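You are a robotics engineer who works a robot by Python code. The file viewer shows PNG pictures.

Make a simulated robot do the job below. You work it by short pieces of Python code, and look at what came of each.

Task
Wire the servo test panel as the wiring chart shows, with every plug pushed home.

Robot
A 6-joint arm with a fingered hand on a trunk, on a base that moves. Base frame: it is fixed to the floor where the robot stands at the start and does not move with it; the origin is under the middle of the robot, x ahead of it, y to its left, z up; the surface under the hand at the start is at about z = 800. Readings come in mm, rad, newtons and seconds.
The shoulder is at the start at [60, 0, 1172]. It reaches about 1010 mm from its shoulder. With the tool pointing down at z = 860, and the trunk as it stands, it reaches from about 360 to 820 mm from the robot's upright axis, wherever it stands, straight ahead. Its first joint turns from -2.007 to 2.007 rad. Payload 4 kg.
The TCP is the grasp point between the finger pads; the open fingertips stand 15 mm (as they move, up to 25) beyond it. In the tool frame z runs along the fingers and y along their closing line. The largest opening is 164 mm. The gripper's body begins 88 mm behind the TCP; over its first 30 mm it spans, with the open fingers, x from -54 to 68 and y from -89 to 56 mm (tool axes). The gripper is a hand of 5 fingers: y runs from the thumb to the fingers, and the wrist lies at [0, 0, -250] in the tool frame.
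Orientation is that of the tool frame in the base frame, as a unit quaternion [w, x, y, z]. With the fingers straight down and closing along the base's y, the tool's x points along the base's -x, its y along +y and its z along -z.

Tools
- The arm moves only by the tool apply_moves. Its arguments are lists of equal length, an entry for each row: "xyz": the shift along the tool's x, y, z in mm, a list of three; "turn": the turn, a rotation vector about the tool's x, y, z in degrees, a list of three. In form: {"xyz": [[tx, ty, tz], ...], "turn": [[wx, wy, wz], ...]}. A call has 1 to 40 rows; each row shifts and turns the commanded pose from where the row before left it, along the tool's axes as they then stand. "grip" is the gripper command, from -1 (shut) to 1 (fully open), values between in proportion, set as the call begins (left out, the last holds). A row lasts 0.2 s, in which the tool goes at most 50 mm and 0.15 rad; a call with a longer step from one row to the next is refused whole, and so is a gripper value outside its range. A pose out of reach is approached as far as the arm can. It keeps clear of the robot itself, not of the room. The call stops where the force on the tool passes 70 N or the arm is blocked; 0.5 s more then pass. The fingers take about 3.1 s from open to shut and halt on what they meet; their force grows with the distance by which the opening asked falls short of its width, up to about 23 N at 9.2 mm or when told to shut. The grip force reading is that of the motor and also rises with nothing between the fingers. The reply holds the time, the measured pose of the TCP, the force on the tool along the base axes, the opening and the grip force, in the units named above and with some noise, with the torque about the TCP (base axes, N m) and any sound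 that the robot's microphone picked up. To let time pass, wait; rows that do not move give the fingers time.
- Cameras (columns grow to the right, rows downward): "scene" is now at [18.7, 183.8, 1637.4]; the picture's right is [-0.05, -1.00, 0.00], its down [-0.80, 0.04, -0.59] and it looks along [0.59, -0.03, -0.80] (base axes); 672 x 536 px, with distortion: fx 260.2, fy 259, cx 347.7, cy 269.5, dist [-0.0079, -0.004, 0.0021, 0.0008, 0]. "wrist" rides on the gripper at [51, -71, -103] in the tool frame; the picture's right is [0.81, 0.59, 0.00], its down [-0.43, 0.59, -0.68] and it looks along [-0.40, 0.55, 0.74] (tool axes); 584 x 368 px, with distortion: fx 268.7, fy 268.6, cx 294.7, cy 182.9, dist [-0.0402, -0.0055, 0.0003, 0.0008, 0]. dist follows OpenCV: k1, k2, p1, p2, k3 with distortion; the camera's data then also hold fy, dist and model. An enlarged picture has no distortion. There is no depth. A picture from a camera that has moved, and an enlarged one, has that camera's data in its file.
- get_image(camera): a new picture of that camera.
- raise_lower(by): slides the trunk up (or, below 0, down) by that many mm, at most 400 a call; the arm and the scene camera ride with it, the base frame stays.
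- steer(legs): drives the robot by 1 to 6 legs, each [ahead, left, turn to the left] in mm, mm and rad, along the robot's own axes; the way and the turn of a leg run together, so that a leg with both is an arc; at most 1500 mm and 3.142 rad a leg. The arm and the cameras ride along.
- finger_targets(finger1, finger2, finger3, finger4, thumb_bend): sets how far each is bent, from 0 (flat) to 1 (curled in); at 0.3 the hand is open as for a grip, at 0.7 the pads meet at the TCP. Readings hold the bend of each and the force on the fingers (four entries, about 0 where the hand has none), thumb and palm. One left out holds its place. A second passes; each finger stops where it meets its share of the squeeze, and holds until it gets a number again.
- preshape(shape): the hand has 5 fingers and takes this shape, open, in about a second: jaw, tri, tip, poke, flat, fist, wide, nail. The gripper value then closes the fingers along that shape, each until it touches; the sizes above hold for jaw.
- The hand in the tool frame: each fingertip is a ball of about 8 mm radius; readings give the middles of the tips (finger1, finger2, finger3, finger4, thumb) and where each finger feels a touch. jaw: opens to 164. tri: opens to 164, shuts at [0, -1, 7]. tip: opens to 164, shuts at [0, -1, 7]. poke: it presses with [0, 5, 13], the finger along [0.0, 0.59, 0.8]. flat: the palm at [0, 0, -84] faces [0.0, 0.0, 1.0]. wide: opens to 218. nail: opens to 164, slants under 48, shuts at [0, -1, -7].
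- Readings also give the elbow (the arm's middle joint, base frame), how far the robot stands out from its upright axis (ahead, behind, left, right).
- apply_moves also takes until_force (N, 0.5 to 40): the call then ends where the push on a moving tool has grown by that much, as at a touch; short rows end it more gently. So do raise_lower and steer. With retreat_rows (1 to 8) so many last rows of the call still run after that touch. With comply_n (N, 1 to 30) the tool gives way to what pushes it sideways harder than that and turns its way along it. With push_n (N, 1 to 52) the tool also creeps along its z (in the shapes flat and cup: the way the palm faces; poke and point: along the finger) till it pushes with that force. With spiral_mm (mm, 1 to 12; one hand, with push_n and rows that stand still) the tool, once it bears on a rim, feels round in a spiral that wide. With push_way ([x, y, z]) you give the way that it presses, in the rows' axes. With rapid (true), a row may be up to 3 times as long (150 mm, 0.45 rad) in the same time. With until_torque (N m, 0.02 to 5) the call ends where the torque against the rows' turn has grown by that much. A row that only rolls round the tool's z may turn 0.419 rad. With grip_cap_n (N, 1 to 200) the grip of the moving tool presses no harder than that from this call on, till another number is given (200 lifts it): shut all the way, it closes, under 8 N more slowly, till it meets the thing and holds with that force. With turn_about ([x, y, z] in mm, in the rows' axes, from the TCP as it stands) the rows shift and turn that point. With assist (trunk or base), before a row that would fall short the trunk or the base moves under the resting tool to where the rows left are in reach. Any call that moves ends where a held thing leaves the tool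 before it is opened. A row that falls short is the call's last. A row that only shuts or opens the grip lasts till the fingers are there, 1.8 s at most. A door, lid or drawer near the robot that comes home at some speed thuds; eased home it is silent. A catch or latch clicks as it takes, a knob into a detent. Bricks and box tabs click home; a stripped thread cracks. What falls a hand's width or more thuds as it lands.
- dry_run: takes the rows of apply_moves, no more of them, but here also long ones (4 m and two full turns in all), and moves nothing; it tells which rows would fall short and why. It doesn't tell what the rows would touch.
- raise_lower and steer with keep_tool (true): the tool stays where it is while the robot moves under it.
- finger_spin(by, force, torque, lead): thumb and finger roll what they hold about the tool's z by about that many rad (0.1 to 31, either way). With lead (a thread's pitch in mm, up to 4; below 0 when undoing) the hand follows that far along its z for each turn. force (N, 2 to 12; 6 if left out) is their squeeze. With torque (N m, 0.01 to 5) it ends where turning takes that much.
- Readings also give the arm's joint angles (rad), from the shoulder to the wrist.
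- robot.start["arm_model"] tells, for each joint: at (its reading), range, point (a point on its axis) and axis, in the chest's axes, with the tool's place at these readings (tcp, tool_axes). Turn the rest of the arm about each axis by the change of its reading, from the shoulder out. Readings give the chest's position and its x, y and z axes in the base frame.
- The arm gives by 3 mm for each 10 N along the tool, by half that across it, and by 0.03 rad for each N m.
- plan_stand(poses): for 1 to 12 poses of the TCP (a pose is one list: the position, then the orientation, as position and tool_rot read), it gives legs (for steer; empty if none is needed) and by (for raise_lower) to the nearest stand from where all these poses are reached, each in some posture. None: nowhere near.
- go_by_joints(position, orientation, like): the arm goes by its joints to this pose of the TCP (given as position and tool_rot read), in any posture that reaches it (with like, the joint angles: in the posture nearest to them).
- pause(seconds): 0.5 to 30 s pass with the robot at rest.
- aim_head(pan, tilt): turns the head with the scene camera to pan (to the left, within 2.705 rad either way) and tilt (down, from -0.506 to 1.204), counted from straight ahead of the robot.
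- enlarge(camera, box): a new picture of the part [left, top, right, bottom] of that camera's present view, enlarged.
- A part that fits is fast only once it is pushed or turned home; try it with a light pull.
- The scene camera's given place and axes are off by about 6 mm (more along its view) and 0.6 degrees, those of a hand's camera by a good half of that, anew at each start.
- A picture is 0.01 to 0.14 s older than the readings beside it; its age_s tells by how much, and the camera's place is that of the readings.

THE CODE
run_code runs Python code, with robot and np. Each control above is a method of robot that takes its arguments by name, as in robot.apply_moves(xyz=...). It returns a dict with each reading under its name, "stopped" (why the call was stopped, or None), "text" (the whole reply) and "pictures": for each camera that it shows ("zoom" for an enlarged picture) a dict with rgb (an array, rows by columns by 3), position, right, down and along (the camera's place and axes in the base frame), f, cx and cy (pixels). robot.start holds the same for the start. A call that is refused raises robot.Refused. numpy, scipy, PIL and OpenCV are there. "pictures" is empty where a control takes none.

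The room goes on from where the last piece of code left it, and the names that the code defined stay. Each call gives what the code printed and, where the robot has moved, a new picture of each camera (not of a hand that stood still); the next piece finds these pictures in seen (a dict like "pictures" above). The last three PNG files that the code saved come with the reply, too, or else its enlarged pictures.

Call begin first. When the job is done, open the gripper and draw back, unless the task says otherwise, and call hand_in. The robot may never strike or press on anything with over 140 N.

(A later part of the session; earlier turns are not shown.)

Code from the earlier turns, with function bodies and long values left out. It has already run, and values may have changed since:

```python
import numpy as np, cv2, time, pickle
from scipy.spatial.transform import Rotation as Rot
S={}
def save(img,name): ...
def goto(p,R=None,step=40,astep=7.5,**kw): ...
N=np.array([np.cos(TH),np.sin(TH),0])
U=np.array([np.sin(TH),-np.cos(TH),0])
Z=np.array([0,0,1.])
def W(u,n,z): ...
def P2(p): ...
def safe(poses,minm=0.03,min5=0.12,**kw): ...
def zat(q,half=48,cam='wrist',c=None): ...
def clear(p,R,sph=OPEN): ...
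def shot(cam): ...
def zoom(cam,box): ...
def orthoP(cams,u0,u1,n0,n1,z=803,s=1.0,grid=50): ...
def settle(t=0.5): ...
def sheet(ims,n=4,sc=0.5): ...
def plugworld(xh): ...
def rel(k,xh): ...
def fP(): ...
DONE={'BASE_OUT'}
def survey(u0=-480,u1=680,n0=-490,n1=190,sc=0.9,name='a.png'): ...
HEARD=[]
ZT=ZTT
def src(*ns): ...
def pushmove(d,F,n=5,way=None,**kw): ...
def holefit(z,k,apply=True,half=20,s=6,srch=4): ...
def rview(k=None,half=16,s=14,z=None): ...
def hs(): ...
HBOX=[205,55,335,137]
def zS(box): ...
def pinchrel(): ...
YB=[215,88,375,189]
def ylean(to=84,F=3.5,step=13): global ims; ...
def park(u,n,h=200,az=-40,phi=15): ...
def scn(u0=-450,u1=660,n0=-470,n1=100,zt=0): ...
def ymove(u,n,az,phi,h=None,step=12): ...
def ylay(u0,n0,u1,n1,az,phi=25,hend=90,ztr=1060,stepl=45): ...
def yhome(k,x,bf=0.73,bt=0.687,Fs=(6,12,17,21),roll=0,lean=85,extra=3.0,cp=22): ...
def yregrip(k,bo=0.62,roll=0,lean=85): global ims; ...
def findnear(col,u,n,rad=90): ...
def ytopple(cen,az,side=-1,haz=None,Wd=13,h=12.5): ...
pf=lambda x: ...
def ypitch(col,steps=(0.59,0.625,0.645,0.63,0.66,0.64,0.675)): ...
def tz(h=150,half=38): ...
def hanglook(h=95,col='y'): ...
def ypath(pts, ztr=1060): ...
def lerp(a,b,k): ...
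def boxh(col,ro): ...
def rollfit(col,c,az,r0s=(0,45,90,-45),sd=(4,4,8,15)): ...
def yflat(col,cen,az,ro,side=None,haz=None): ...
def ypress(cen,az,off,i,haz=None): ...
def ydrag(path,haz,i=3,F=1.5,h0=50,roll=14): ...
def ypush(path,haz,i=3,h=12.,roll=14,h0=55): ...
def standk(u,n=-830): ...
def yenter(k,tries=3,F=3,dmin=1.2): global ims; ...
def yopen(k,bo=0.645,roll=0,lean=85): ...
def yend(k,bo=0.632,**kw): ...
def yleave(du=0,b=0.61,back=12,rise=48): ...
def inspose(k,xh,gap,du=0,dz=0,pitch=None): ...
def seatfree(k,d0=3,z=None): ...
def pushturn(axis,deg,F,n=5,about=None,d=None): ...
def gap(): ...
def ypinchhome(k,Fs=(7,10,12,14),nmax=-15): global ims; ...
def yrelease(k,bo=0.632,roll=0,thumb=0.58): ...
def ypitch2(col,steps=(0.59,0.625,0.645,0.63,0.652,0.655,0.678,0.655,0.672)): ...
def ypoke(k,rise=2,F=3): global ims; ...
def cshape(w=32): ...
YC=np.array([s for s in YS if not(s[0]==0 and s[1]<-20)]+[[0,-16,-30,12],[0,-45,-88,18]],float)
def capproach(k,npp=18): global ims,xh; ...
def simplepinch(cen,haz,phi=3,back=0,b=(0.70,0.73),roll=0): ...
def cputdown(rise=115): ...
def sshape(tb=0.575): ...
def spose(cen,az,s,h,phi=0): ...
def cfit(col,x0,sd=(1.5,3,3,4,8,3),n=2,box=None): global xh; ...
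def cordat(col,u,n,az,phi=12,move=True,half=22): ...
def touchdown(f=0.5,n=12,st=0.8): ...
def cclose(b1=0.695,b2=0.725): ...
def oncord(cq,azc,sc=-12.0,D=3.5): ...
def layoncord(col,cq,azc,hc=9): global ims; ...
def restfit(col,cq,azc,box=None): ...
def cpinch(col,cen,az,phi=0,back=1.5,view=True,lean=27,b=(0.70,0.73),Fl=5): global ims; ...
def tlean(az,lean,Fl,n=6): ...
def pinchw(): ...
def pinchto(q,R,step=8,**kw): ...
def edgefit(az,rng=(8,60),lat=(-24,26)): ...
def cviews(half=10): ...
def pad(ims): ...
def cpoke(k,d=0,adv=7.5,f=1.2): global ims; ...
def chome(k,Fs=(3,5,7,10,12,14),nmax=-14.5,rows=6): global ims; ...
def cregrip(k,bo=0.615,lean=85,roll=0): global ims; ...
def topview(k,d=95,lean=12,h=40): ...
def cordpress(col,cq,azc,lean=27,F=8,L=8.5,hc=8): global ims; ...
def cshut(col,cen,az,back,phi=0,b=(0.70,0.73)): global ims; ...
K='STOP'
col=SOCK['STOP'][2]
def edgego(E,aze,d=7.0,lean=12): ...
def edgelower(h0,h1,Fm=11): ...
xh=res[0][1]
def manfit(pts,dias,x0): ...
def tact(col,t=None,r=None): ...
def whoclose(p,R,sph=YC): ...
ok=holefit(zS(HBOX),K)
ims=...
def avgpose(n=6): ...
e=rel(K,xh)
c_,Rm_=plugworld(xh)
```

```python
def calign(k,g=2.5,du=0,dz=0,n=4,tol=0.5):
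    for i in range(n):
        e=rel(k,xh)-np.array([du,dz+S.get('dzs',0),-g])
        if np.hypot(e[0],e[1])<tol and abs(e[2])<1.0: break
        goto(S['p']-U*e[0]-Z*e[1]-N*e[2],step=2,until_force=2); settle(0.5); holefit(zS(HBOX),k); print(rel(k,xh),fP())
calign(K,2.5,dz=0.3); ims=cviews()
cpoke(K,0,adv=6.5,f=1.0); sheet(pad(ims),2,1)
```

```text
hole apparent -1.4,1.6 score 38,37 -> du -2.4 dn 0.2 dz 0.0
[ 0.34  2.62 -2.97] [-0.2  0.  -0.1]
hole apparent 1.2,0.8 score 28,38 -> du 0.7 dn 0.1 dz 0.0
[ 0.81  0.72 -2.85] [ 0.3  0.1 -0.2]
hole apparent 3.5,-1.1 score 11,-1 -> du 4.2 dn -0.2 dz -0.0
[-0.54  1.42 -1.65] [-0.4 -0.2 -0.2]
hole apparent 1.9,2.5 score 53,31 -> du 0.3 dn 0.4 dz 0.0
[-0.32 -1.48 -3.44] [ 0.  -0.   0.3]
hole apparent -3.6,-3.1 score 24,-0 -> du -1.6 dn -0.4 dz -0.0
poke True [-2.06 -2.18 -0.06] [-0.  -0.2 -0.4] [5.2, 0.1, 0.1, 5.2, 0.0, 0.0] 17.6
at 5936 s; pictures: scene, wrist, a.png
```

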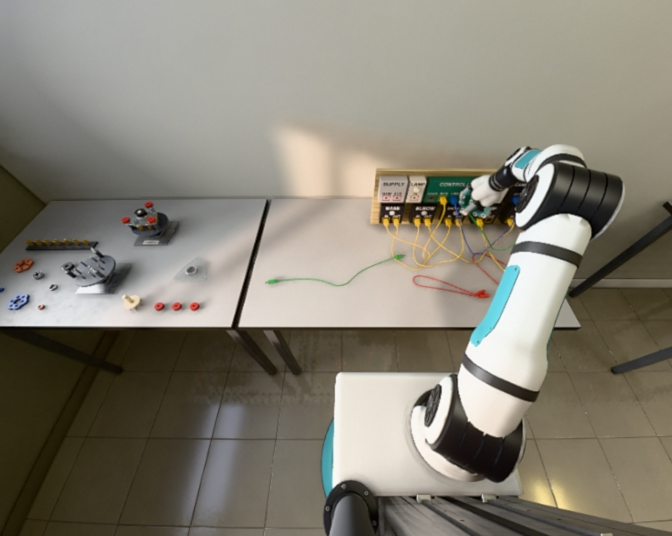

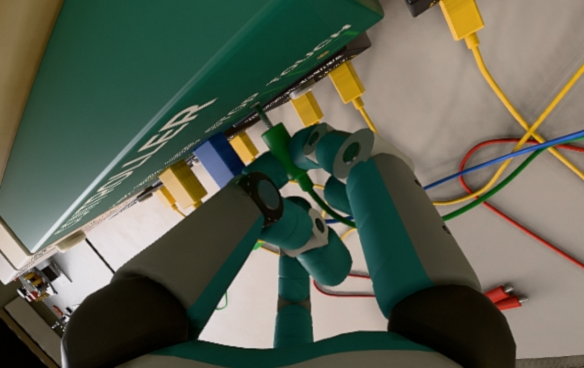

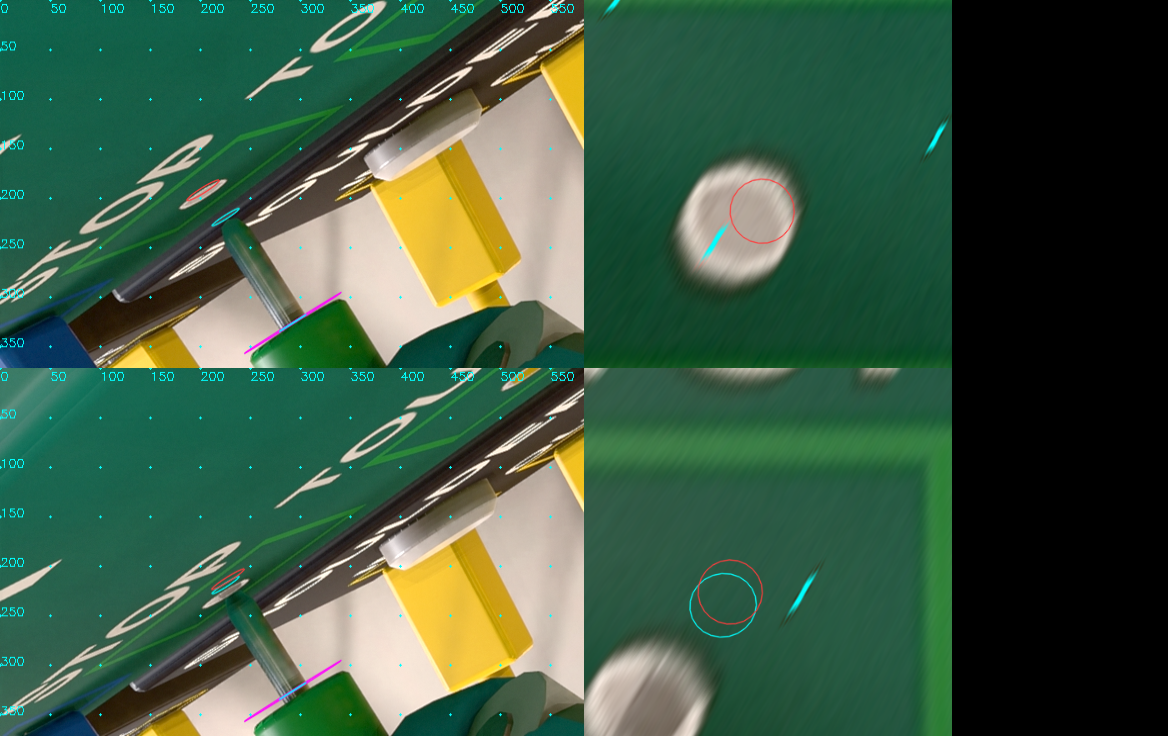

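```python
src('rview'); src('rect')
holefit(zS(HBOX),K,srch=10,half=26); holefit(zS(HBOX),K); print(rel(K,xh))
z=zS([225,80,290,121]); save(np.hstack([cv2.resize(z['rgb'][:368,:584],(876,552),interpolation=cv2.INTER_CUBIC),cv2.resize(rview(z=z,half=10,s=22),(552,552))]),'a.png')
```

```text
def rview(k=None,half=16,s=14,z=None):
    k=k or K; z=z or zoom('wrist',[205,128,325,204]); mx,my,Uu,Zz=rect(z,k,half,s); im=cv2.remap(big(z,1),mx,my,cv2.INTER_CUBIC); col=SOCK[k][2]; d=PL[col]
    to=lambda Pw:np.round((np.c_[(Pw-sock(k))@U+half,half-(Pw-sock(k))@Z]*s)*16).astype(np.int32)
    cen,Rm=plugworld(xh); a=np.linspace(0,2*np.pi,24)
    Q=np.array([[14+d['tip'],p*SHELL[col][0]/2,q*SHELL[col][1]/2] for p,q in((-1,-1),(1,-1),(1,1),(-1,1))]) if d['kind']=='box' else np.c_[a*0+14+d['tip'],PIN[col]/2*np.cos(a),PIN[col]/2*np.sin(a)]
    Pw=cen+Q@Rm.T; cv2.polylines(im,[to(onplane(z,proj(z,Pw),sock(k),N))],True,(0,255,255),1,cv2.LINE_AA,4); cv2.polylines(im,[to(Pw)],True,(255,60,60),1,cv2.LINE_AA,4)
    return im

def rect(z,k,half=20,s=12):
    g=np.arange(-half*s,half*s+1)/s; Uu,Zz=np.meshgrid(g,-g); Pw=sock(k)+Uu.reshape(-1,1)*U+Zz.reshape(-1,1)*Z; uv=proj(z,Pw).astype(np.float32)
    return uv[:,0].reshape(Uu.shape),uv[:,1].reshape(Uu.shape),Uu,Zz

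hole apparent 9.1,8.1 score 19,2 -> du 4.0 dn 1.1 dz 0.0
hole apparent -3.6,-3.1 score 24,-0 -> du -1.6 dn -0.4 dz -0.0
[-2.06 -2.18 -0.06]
at 5936 s; pictures: a.png
```

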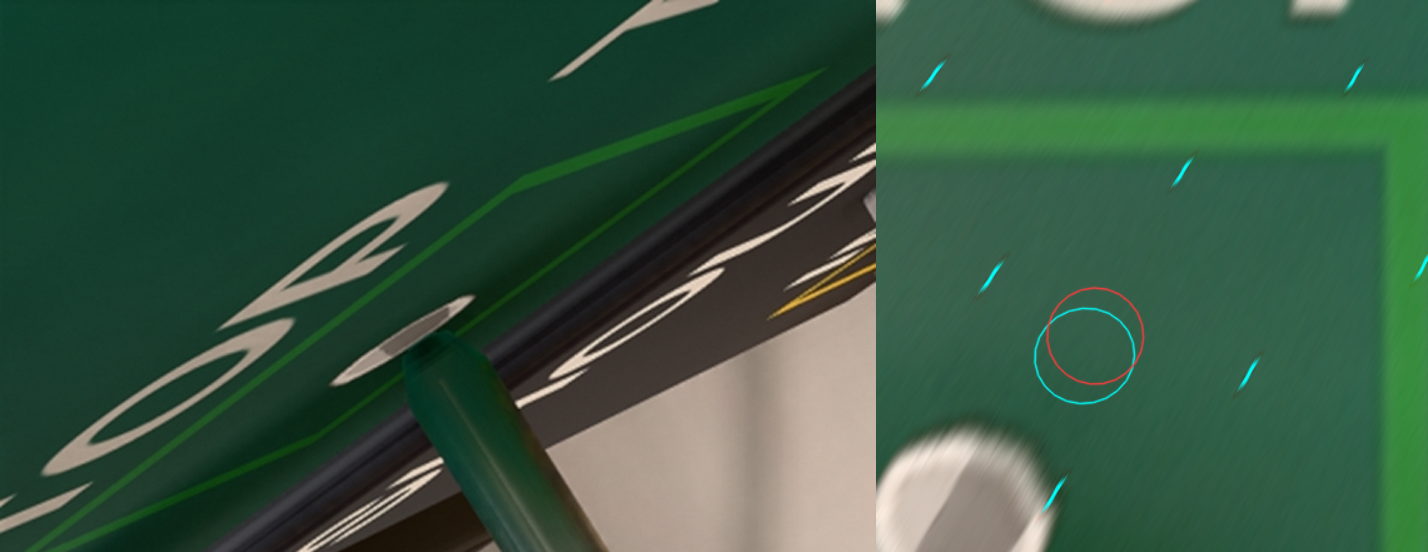

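```python
def mv(du=0,dz=0,dn=0,step=2,**kw):
    r=goto(S['p']+U*du+Z*dz+N*dn,step=step,**kw); settle(0.5); return r
PB=[225,80,290,121]
def poke2(du,dz,adv=6.5,f=1.0,back=1.0):
    mv(du,dz,-back); e0=rel(K,xh); r=mv(dn=adv,step=0.7,until_force=f); print('poke',bool(r['stopped']),e0,rel(K,xh),fP(),S['r']['finger forces'],gap()); ims.append(zoom('wrist',PB)['rgb'])
ims=[]; poke2(0.3,1.6); sheet(ims,1,1)
```

```text
poke True [ 0.59  0.32 -0.64] [-0.52  0.22  0.13] [ 0.   0.5 -0.8] [5.2, 0.0, 0.0, 5.2, 0.0, 0.0] 17.8
at 5939 s; pictures: scene, wrist, a.png
```

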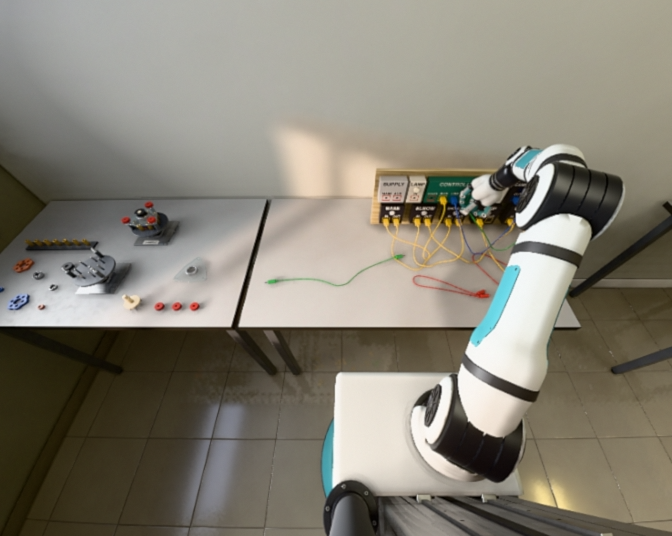

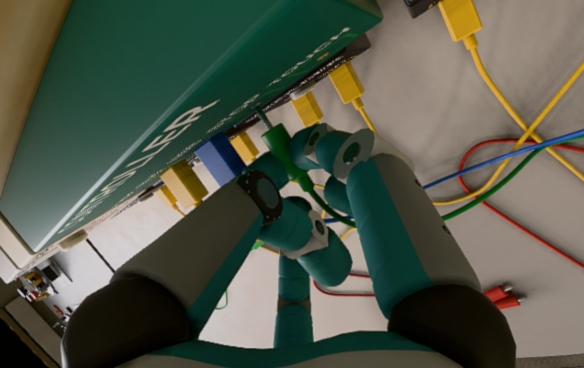

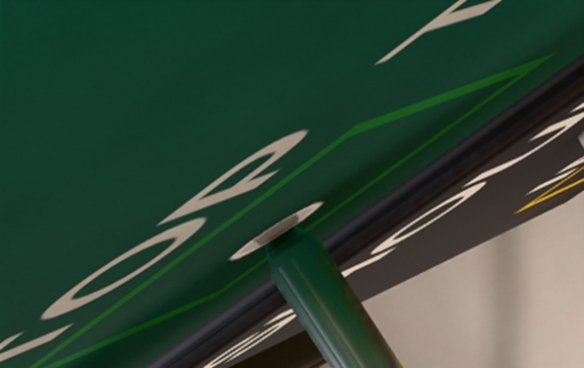

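```python
poke2(1.0,2.0,back=1.5,adv=7); sheet(ims,2,1)
```

```text
poke True [0.5  0.62 0.18] [2.52 1.02 3.73] [ 0.2  0.1 -0.1] [5.4, 0.1, 0.0, 5.4, 0.0, 0.0] 17.8
at 5942 s; pictures: scene, wrist, a.png
```

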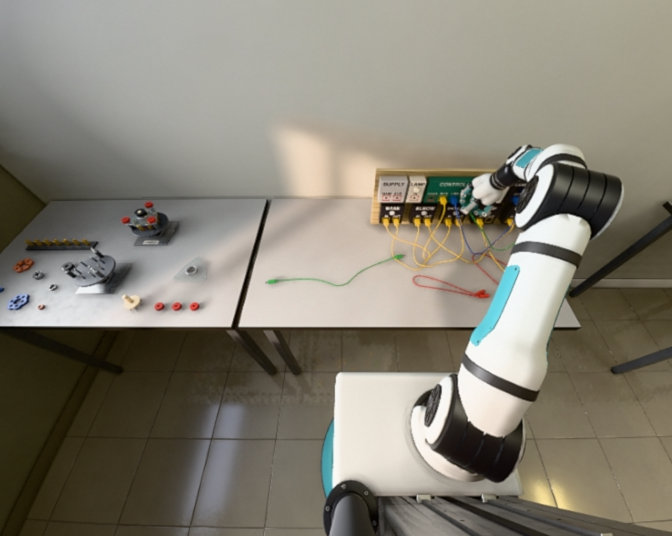

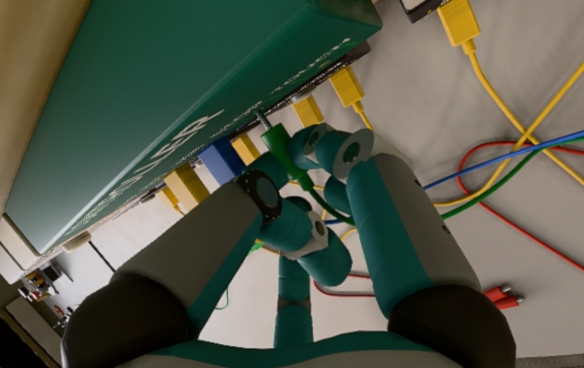

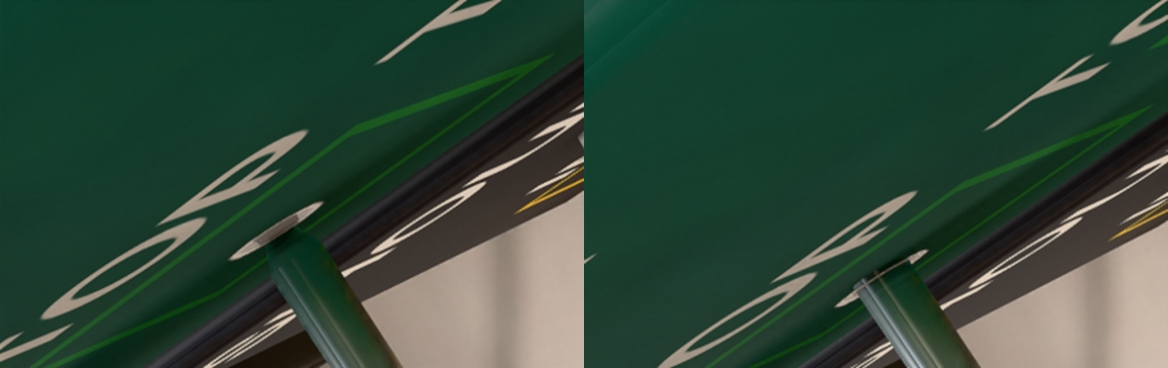

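```python
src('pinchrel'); ims=[]
ok=chome(K,Fs=(3,4.5),nmax=-22); ims.append(zoom('wrist',HBOX)['rgb']); print(rel(K,xh),hs()); whoclose(S['p'],S['R']); sheet(ims,2,1)
```

```text
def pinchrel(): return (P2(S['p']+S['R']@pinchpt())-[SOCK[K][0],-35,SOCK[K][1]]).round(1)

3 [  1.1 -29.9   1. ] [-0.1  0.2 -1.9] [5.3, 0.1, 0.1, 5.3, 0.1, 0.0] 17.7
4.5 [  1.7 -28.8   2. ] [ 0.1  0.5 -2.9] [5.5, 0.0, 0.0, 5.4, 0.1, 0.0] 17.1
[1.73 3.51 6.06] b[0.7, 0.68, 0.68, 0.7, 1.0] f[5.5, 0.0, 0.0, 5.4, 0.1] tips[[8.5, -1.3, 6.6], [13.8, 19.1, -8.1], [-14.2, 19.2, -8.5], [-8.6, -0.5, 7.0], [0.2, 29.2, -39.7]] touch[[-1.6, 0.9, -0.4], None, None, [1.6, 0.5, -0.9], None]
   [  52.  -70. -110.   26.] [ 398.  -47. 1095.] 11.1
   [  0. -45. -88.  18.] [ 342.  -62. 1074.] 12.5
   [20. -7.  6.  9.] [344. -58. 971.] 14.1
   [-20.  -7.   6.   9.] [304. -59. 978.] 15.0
at 5947 s; pictures: scene, wrist, a.png
```

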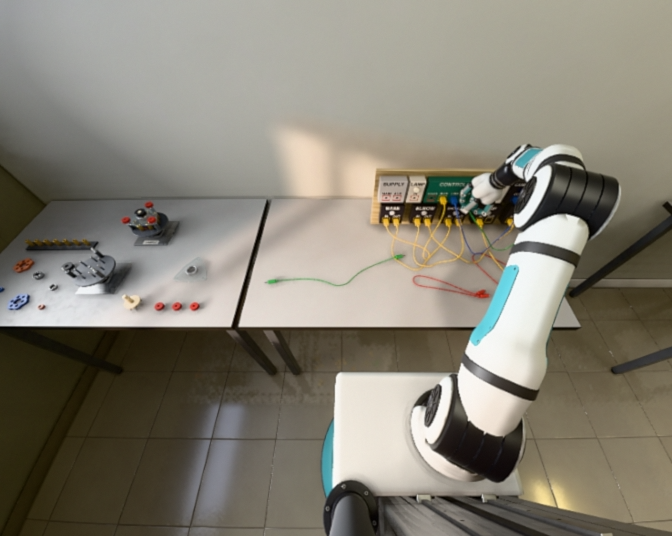

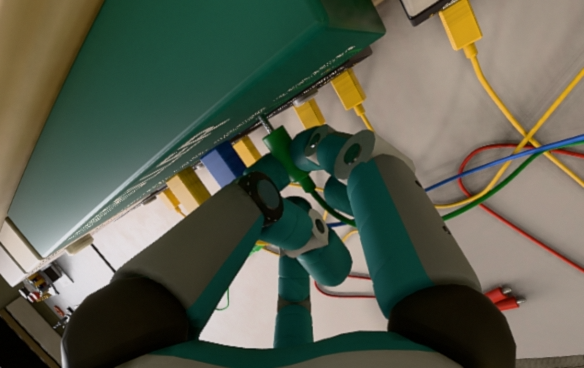

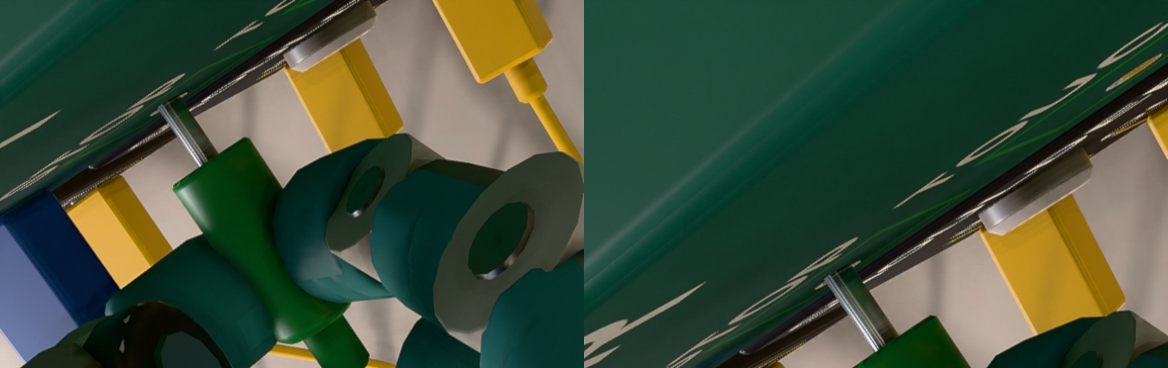

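```python
pushmove(-U*1.2-Z*1.3,4,5); settle(0.5); print(pinchrel(),fP(),gap())
ims=[]; ok=chome(K,Fs=(5.5,7),nmax=-22); ims.append(zoom('wrist',HBOX)['rgb']); print(hs()); sheet(ims,2,1)
```

```text
[  0.6 -29.   -0.6] [-0.1  0.5 -3.3] 17.0
5.5 [  0.  -25.4  -1.2] [ 0.4  0.5 -3.3] [5.8, 0.1, 0.0, 5.6, 0.0, 0.0] 17.0
7 [ -0.8 -25.2  -0.5] [ 0.4  0.6 -5.2] [6.0, 0.1, 0.0, 5.5, 0.1, 0.0] 15.9
b[0.71, 0.68, 0.68, 0.7, 1.0] f[6.0, 0.1, 0.0, 5.5, 0.1] tips[[7.3, 1.1, 4.9], [13.8, 19.1, -8.1], [-14.2, 19.2, -8.5], [-8.6, -0.5, 7.0], [0.3, 28.2, -39.9]] touch[[-2.2, 0.3, -0.2], None, None, [1.5, 0.9, -1.3], None]
at 5952 s; pictures: scene, wrist, a.png
```

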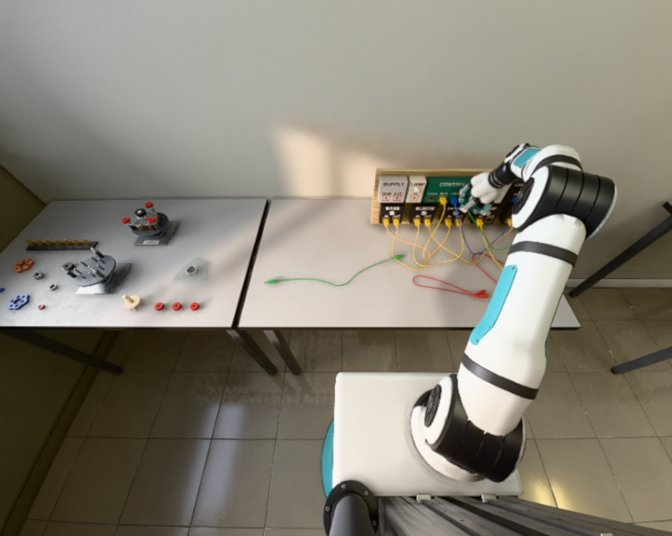

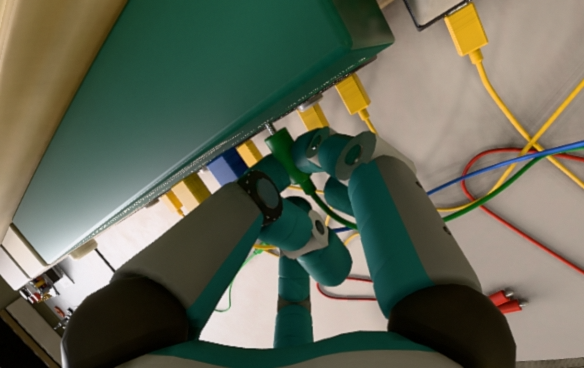

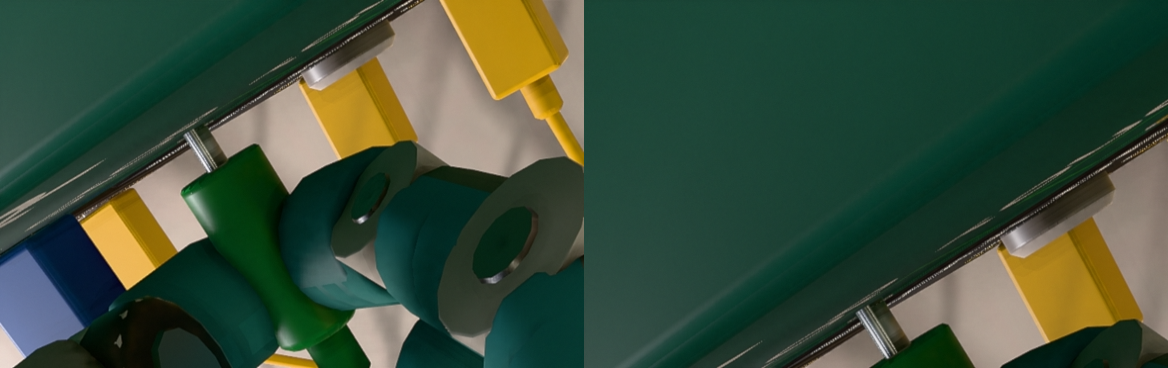

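```python
ims=[]; ok=chome(K,Fs=(8,9.5),nmax=-19); print(ok,hs()); whoclose(S['p'],S['R']); sheet(ims,2,1)
```

```text
8 [  0.5 -23.8  -0.1] [ 0.2  0.5 -6.5] [6.1, 0.0, 0.0, 5.8, 0.0, 0.1] 17.8
9.5 [ -2.6 -20.8  -0.4] [ 0.1  0.4 -4.4] [6.2, 0.0, 0.0, 6.1, 0.0, 0.0] 16.3
False b[0.71, 0.68, 0.68, 0.7, 1.0] f[6.2, 0.0, 0.0, 6.1, 0.0] tips[[6.7, 0.8, 4.3], [13.8, 19.1, -8.1], [-14.2, 19.2, -8.5], [-9.6, 0.5, 6.1], [0.0, 29.1, -39.8]] touch[[-0.4, 0.1, 1.2], None, None, [2.4, 0.9, -0.6], None]
   [  0. -45. -88.  18.] [ 339.  -52. 1071.] 2.1
   [20. -7.  6.  9.] [341. -48. 968.] 4.0
   [-20.  -7.   6.   9.] [301. -49. 975.] 4.9
   [  52.  -70. -110.   26.] [ 395.  -37. 1092.] 5.9
at 5956 s; pictures: scene, wrist, a.png
```

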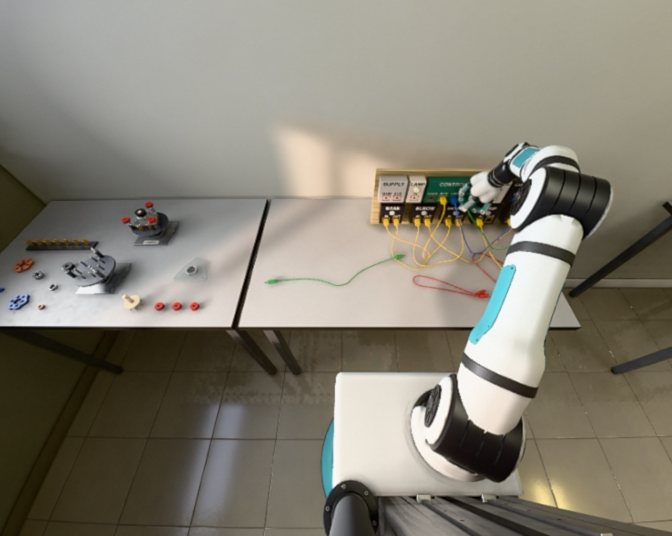

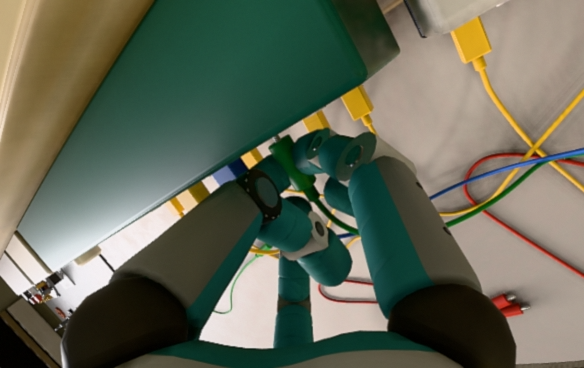

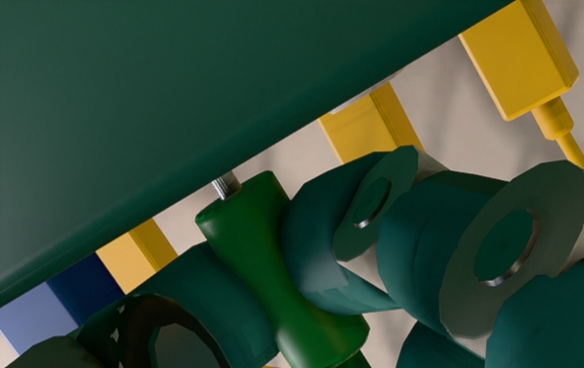

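```python
ims=[]; S['deep']=False; S['roll']=0
x=cregrip(K); print(x); ims.append(shot('wrist')['rgb']); sheet(ims,2,1)
```

```text
open [0.2, 0.0, 0.0, 0.0, 0.1, 0.0] [ 0.1  0.1 -0.2]
None [  1.7 -42.6  -2.1] [-0.3  0.2  0.2] [0.0, 0.0, 0.0, 0.0, 0.0, 0.1]
loc ['GRIP_OUT'] du,dn,dz,dth [1.197 0.322 0.002 0.   ] sd [0.38 0.61 0.7 ] res 0.0
hole apparent 0.1,0.1 score 4,-1 -> du 0.1 dn 0.1 dz 0.0
seat [ 9.  -1.7  3.4  0.   0.1  0.1] -34.7 of 13.5
[ 9.023 -1.729  3.427  0.001  0.084  0.127]
at 5979 s; pictures: scene, wrist, a.png
```

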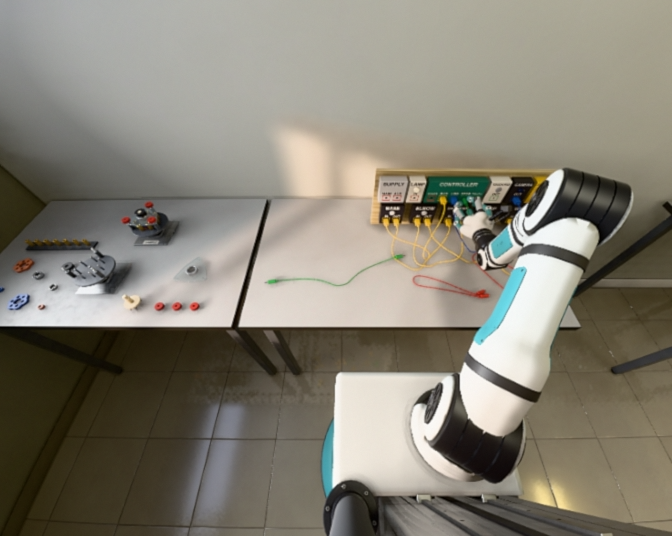

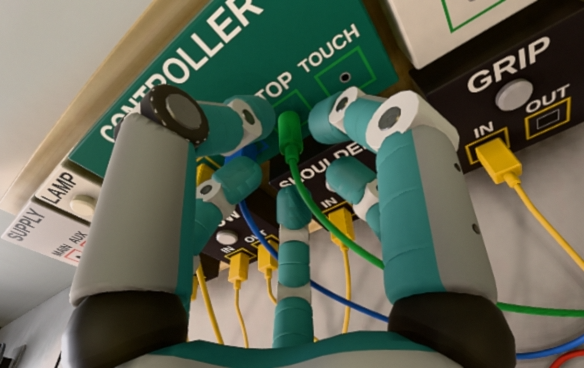

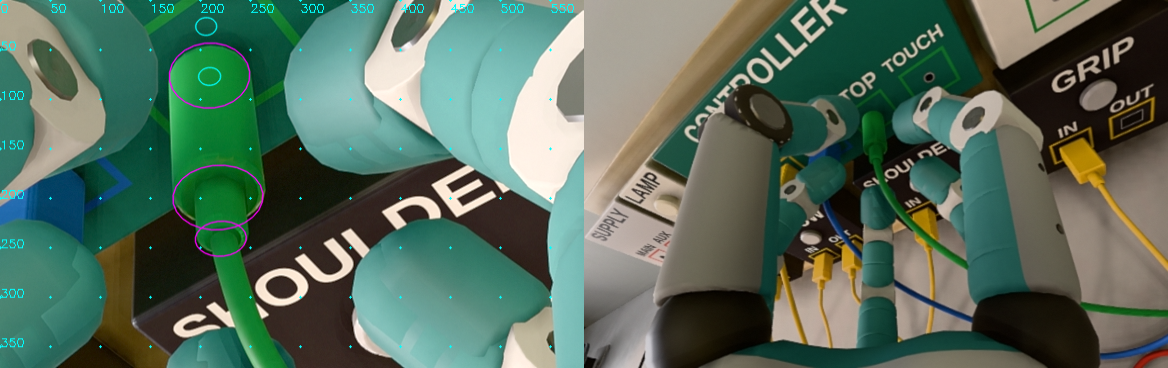

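```python
ims=[]; ok=yhome(K,x,extra=5.0,bt=0.70); print(ok,HEARD[-2:]); sheet(ims,2,1)
```

```text
[ -3.  -37.4   0.8]
b[0.69, 0.68, 0.68, 0.69, 0.7] f[4.8, 3.8, 8.5, 0.1, 12.0] tips[[9.1, -2.4, 7.1], [6.7, 9.7, 7.0], [-5.7, 9.4, 7.1], [-11.3, -1.9, 6.6], [-0.1, -6.9, 5.9]] touch[[-3.7, 0.7, 3.3], [-3.7, -5.2, 0.0], [1.1, -4.8, -0.3], None, [-1.9, 2.7, 3.0]] [ 0.4  1.4 -1.5] [50. 20. -7.]
6 [ 0.5  2.2 -7.1] [103. -30.  16.] [ -2.2 -38.    1.5] [4.2, 5.6, 5.5, 6.9, 13.2, 0.0]
HEARD 5990.3 snap
12 [ 0.2  2.  -7.5] [ 69. -40. -10.] [ -2.7 -34.1   2.4] [8.4, 4.3, 5.1, 8.8, 9.1, 0.1]
home [  0.1   3.  -13.2] [ -2.6 -33.3   2.7]
True [(5701.6, 'snap'), (5990.3, 'snap')]
at 5993 s; pictures: scene, wrist, a.png
```

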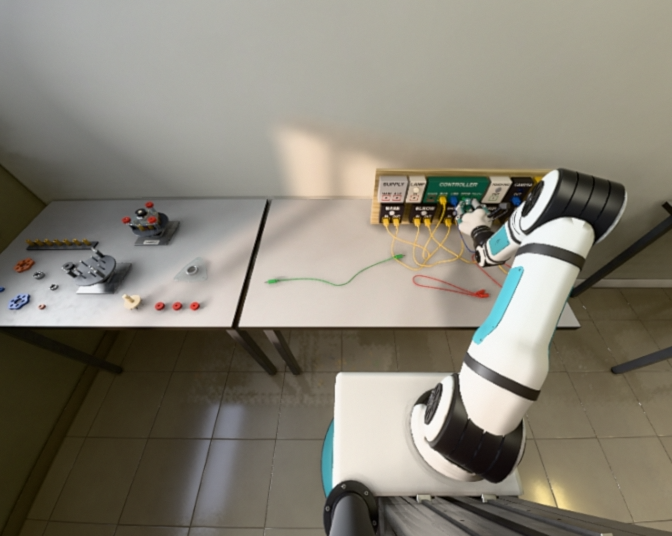

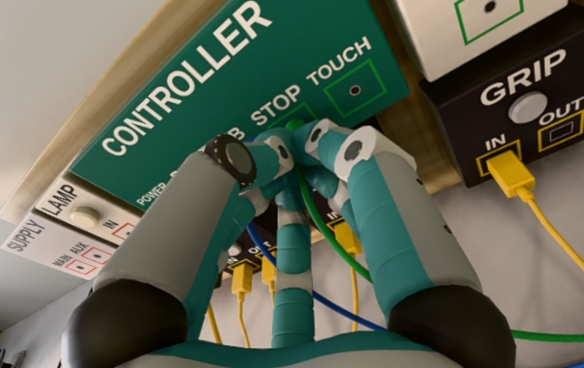

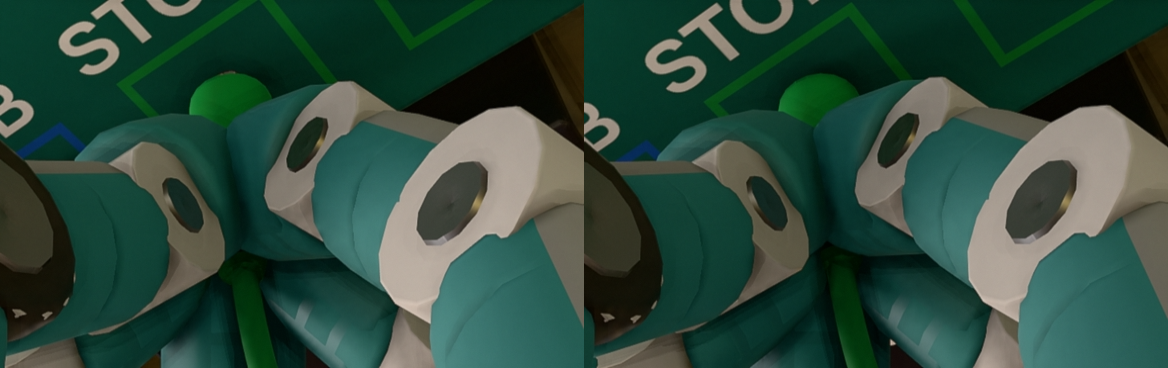

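```python
ims=[]; x=yopen(K); print(x); ims.append(S['ov']); ims.append(shot('wrist')['rgb']); sheet(ims,2,1)
```

```text
open [0.0, 0.1, 0.1, 0.0, 0.0, 0.1] [-0.   0.6 -0.1]
hole apparent -0.6,0.0 score 25,26 -> du -0.6 dn 0.0 dz 0.0
seat [14.  -0.7  1.9 -0.   0.1  0. ] -34.2 of 13.5
[14.023 -0.668  1.91  -0.     0.103  0.032]
at 5999 s; pictures: scene, wrist, a.png
```

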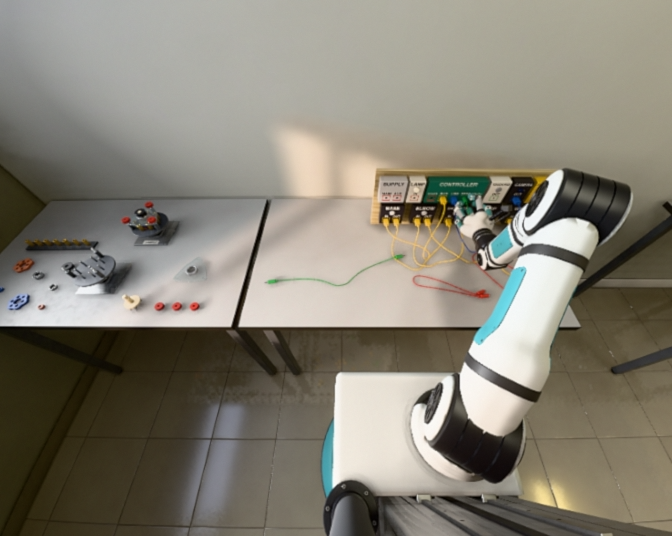

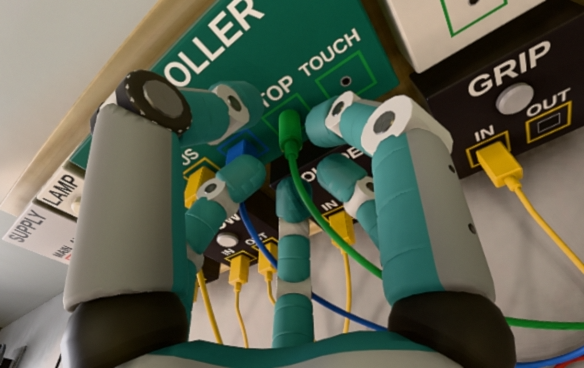

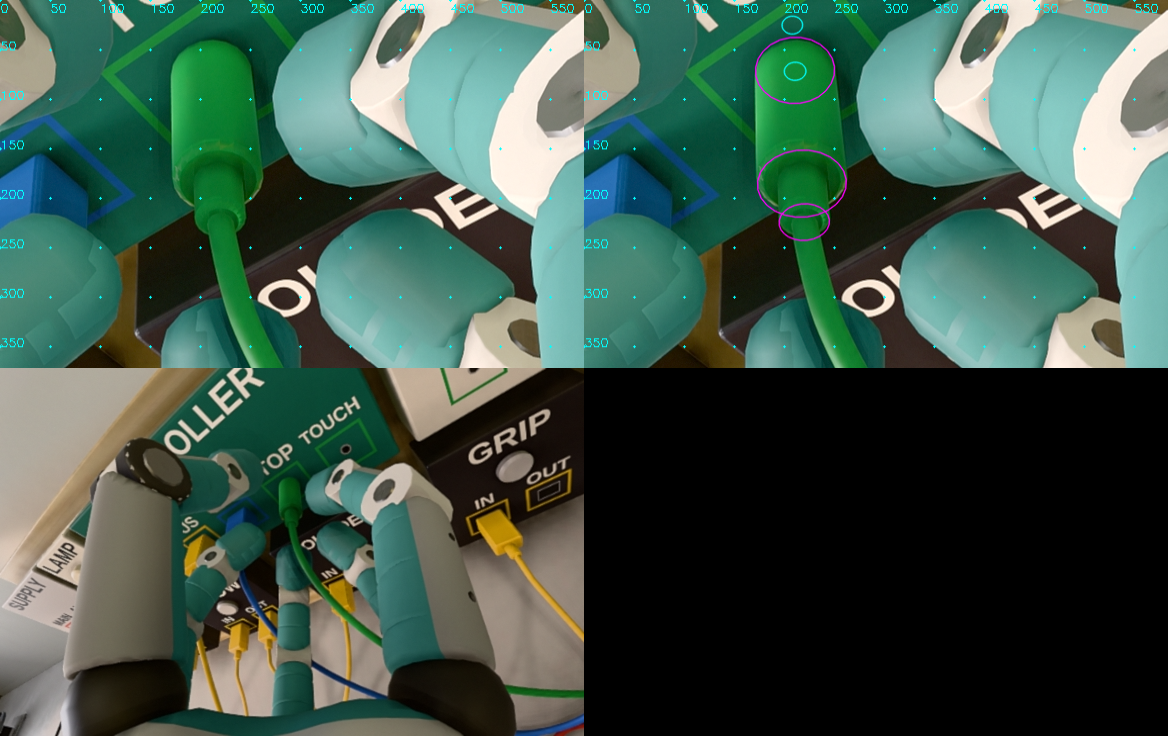

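```python
print(yleave(du=0)); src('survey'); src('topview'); print(DONE)
```

```text
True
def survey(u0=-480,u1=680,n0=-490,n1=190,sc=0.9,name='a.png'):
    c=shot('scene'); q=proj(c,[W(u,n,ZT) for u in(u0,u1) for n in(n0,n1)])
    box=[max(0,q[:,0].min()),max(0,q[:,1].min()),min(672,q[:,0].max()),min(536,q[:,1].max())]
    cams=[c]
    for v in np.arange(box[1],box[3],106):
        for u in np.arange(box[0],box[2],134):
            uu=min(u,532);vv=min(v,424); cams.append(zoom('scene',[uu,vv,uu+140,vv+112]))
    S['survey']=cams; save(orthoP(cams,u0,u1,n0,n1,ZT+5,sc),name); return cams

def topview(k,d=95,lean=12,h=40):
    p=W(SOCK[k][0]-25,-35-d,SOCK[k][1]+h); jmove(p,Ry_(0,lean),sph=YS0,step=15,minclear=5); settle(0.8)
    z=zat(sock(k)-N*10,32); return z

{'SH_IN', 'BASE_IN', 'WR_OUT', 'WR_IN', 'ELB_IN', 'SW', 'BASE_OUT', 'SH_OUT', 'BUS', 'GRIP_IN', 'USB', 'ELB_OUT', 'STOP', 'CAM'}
at 6009 s; pictures: scene, wrist
```

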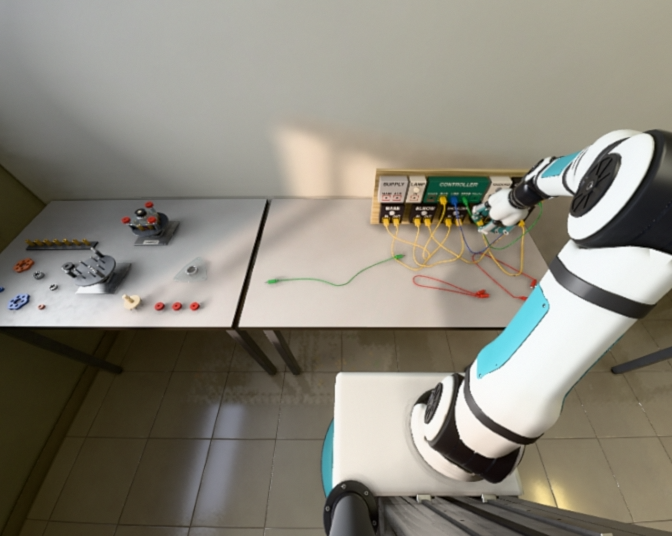

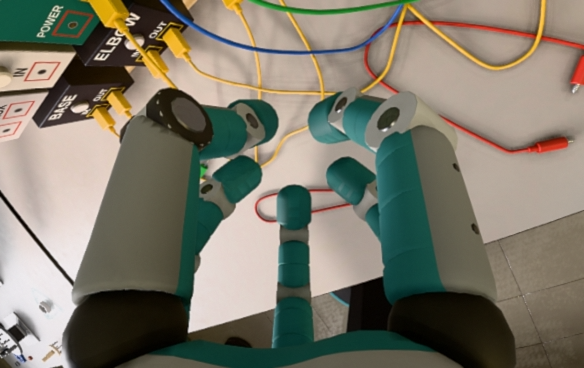

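```python
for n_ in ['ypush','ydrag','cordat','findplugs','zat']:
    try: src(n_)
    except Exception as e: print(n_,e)
park(330,-330,230,40,10); cshape(32)
park(560,-330,260,40,10)
survey(-480,680,-490,-30,1.0)
```

```text
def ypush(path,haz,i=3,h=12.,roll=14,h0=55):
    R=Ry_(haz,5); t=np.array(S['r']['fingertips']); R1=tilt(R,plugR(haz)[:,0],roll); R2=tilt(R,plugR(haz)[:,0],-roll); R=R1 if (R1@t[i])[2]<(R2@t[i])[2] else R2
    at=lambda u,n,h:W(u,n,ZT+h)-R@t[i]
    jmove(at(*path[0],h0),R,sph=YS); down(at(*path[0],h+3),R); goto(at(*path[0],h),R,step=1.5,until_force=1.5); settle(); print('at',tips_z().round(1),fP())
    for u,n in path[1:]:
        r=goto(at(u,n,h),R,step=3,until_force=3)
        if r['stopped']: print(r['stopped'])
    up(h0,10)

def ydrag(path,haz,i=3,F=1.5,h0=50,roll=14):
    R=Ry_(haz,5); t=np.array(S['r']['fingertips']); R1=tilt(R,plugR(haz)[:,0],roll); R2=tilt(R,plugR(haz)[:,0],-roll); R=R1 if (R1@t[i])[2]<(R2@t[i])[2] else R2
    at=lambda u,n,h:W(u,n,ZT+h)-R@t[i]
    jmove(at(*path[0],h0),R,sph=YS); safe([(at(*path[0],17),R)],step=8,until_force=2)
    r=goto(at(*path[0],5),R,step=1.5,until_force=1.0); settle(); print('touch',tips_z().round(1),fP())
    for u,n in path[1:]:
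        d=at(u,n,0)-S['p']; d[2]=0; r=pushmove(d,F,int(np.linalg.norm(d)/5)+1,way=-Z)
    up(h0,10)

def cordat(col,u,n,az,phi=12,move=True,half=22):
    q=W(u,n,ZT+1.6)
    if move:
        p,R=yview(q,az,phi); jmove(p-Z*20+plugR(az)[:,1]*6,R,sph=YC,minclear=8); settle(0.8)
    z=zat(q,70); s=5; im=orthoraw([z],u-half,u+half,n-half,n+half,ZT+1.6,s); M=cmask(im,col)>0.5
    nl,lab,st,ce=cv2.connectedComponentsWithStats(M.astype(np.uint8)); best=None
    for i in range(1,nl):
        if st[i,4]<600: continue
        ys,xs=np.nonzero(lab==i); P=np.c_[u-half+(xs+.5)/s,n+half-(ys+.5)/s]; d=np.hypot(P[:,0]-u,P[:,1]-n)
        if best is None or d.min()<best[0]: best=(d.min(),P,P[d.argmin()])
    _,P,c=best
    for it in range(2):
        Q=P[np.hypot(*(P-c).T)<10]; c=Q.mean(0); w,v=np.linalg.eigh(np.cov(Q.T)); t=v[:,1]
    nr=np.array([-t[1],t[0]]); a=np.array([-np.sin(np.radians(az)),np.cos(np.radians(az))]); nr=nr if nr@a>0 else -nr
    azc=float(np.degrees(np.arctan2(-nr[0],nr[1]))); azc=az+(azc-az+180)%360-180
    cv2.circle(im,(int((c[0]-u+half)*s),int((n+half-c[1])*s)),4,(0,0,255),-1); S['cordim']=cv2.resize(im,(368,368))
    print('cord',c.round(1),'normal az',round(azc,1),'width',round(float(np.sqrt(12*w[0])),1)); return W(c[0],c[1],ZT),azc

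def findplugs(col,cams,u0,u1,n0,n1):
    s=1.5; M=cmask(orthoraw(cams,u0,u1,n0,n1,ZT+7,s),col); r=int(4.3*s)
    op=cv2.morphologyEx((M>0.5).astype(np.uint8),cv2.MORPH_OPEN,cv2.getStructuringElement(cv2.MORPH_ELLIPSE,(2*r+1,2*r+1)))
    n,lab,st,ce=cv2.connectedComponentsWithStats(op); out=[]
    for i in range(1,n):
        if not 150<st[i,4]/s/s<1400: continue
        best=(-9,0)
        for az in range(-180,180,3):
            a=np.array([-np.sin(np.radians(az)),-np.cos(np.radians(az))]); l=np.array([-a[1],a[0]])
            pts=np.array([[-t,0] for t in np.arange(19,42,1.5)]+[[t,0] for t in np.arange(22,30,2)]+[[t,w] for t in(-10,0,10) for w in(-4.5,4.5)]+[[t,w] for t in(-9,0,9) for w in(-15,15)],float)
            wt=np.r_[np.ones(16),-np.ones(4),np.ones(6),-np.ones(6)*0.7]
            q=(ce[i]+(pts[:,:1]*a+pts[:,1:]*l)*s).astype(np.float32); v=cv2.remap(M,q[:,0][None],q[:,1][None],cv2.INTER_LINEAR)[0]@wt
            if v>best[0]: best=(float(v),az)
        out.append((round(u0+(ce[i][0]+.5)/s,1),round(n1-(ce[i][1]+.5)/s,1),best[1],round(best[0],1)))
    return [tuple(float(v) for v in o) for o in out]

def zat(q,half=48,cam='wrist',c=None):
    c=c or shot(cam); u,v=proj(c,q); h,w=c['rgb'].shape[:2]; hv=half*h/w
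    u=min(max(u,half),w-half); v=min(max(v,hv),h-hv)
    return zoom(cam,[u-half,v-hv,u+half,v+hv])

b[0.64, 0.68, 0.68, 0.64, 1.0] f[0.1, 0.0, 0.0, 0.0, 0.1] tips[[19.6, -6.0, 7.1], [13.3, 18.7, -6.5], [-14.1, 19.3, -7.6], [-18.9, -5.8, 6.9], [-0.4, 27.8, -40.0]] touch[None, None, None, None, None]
at 6028 s; pictures: scene, wrist, a.png
```

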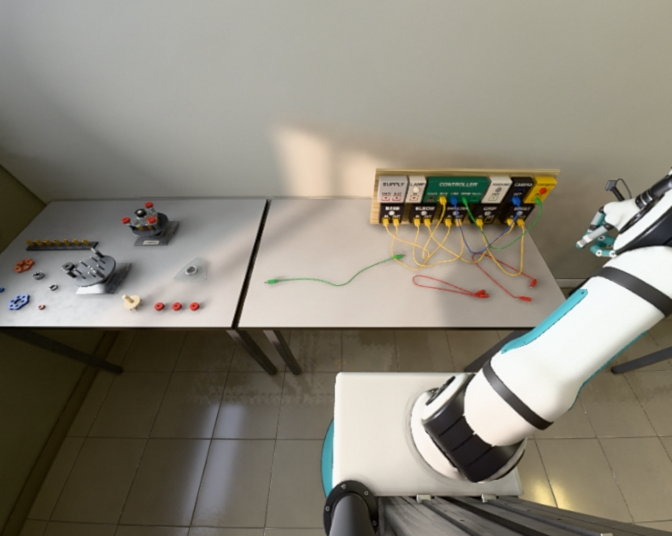

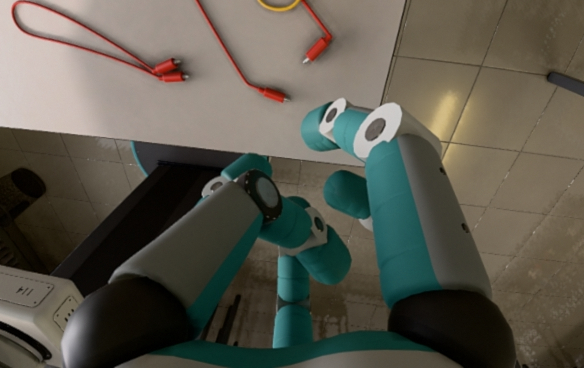

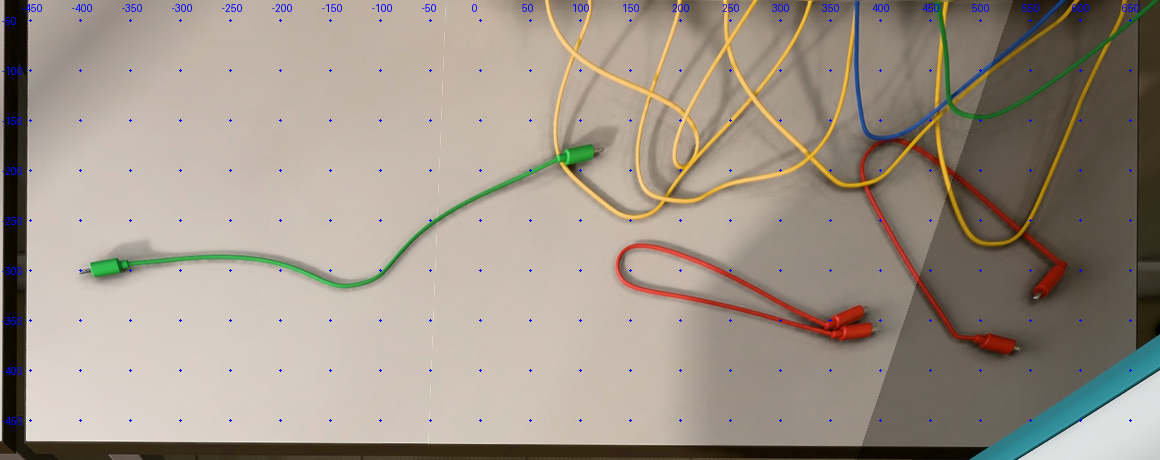

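```python
park(330,-380,200,150,10)
standk(230,-840)
col='r'
q,azc=cordat('r',296,-350,180)
z=zat(W(330,-350,ZT),130)
save(orthoP([shot('wrist'),z],200,420,-430,-270,ZT+3,4,20),'a.png')
```

```text
stand None [ 230.7  -837.13    0.   1128.8 ]
cord [ 297.8 -344.5] normal az 163.8 width 3.8
at 6039 s; pictures: scene, wrist, a.png
```

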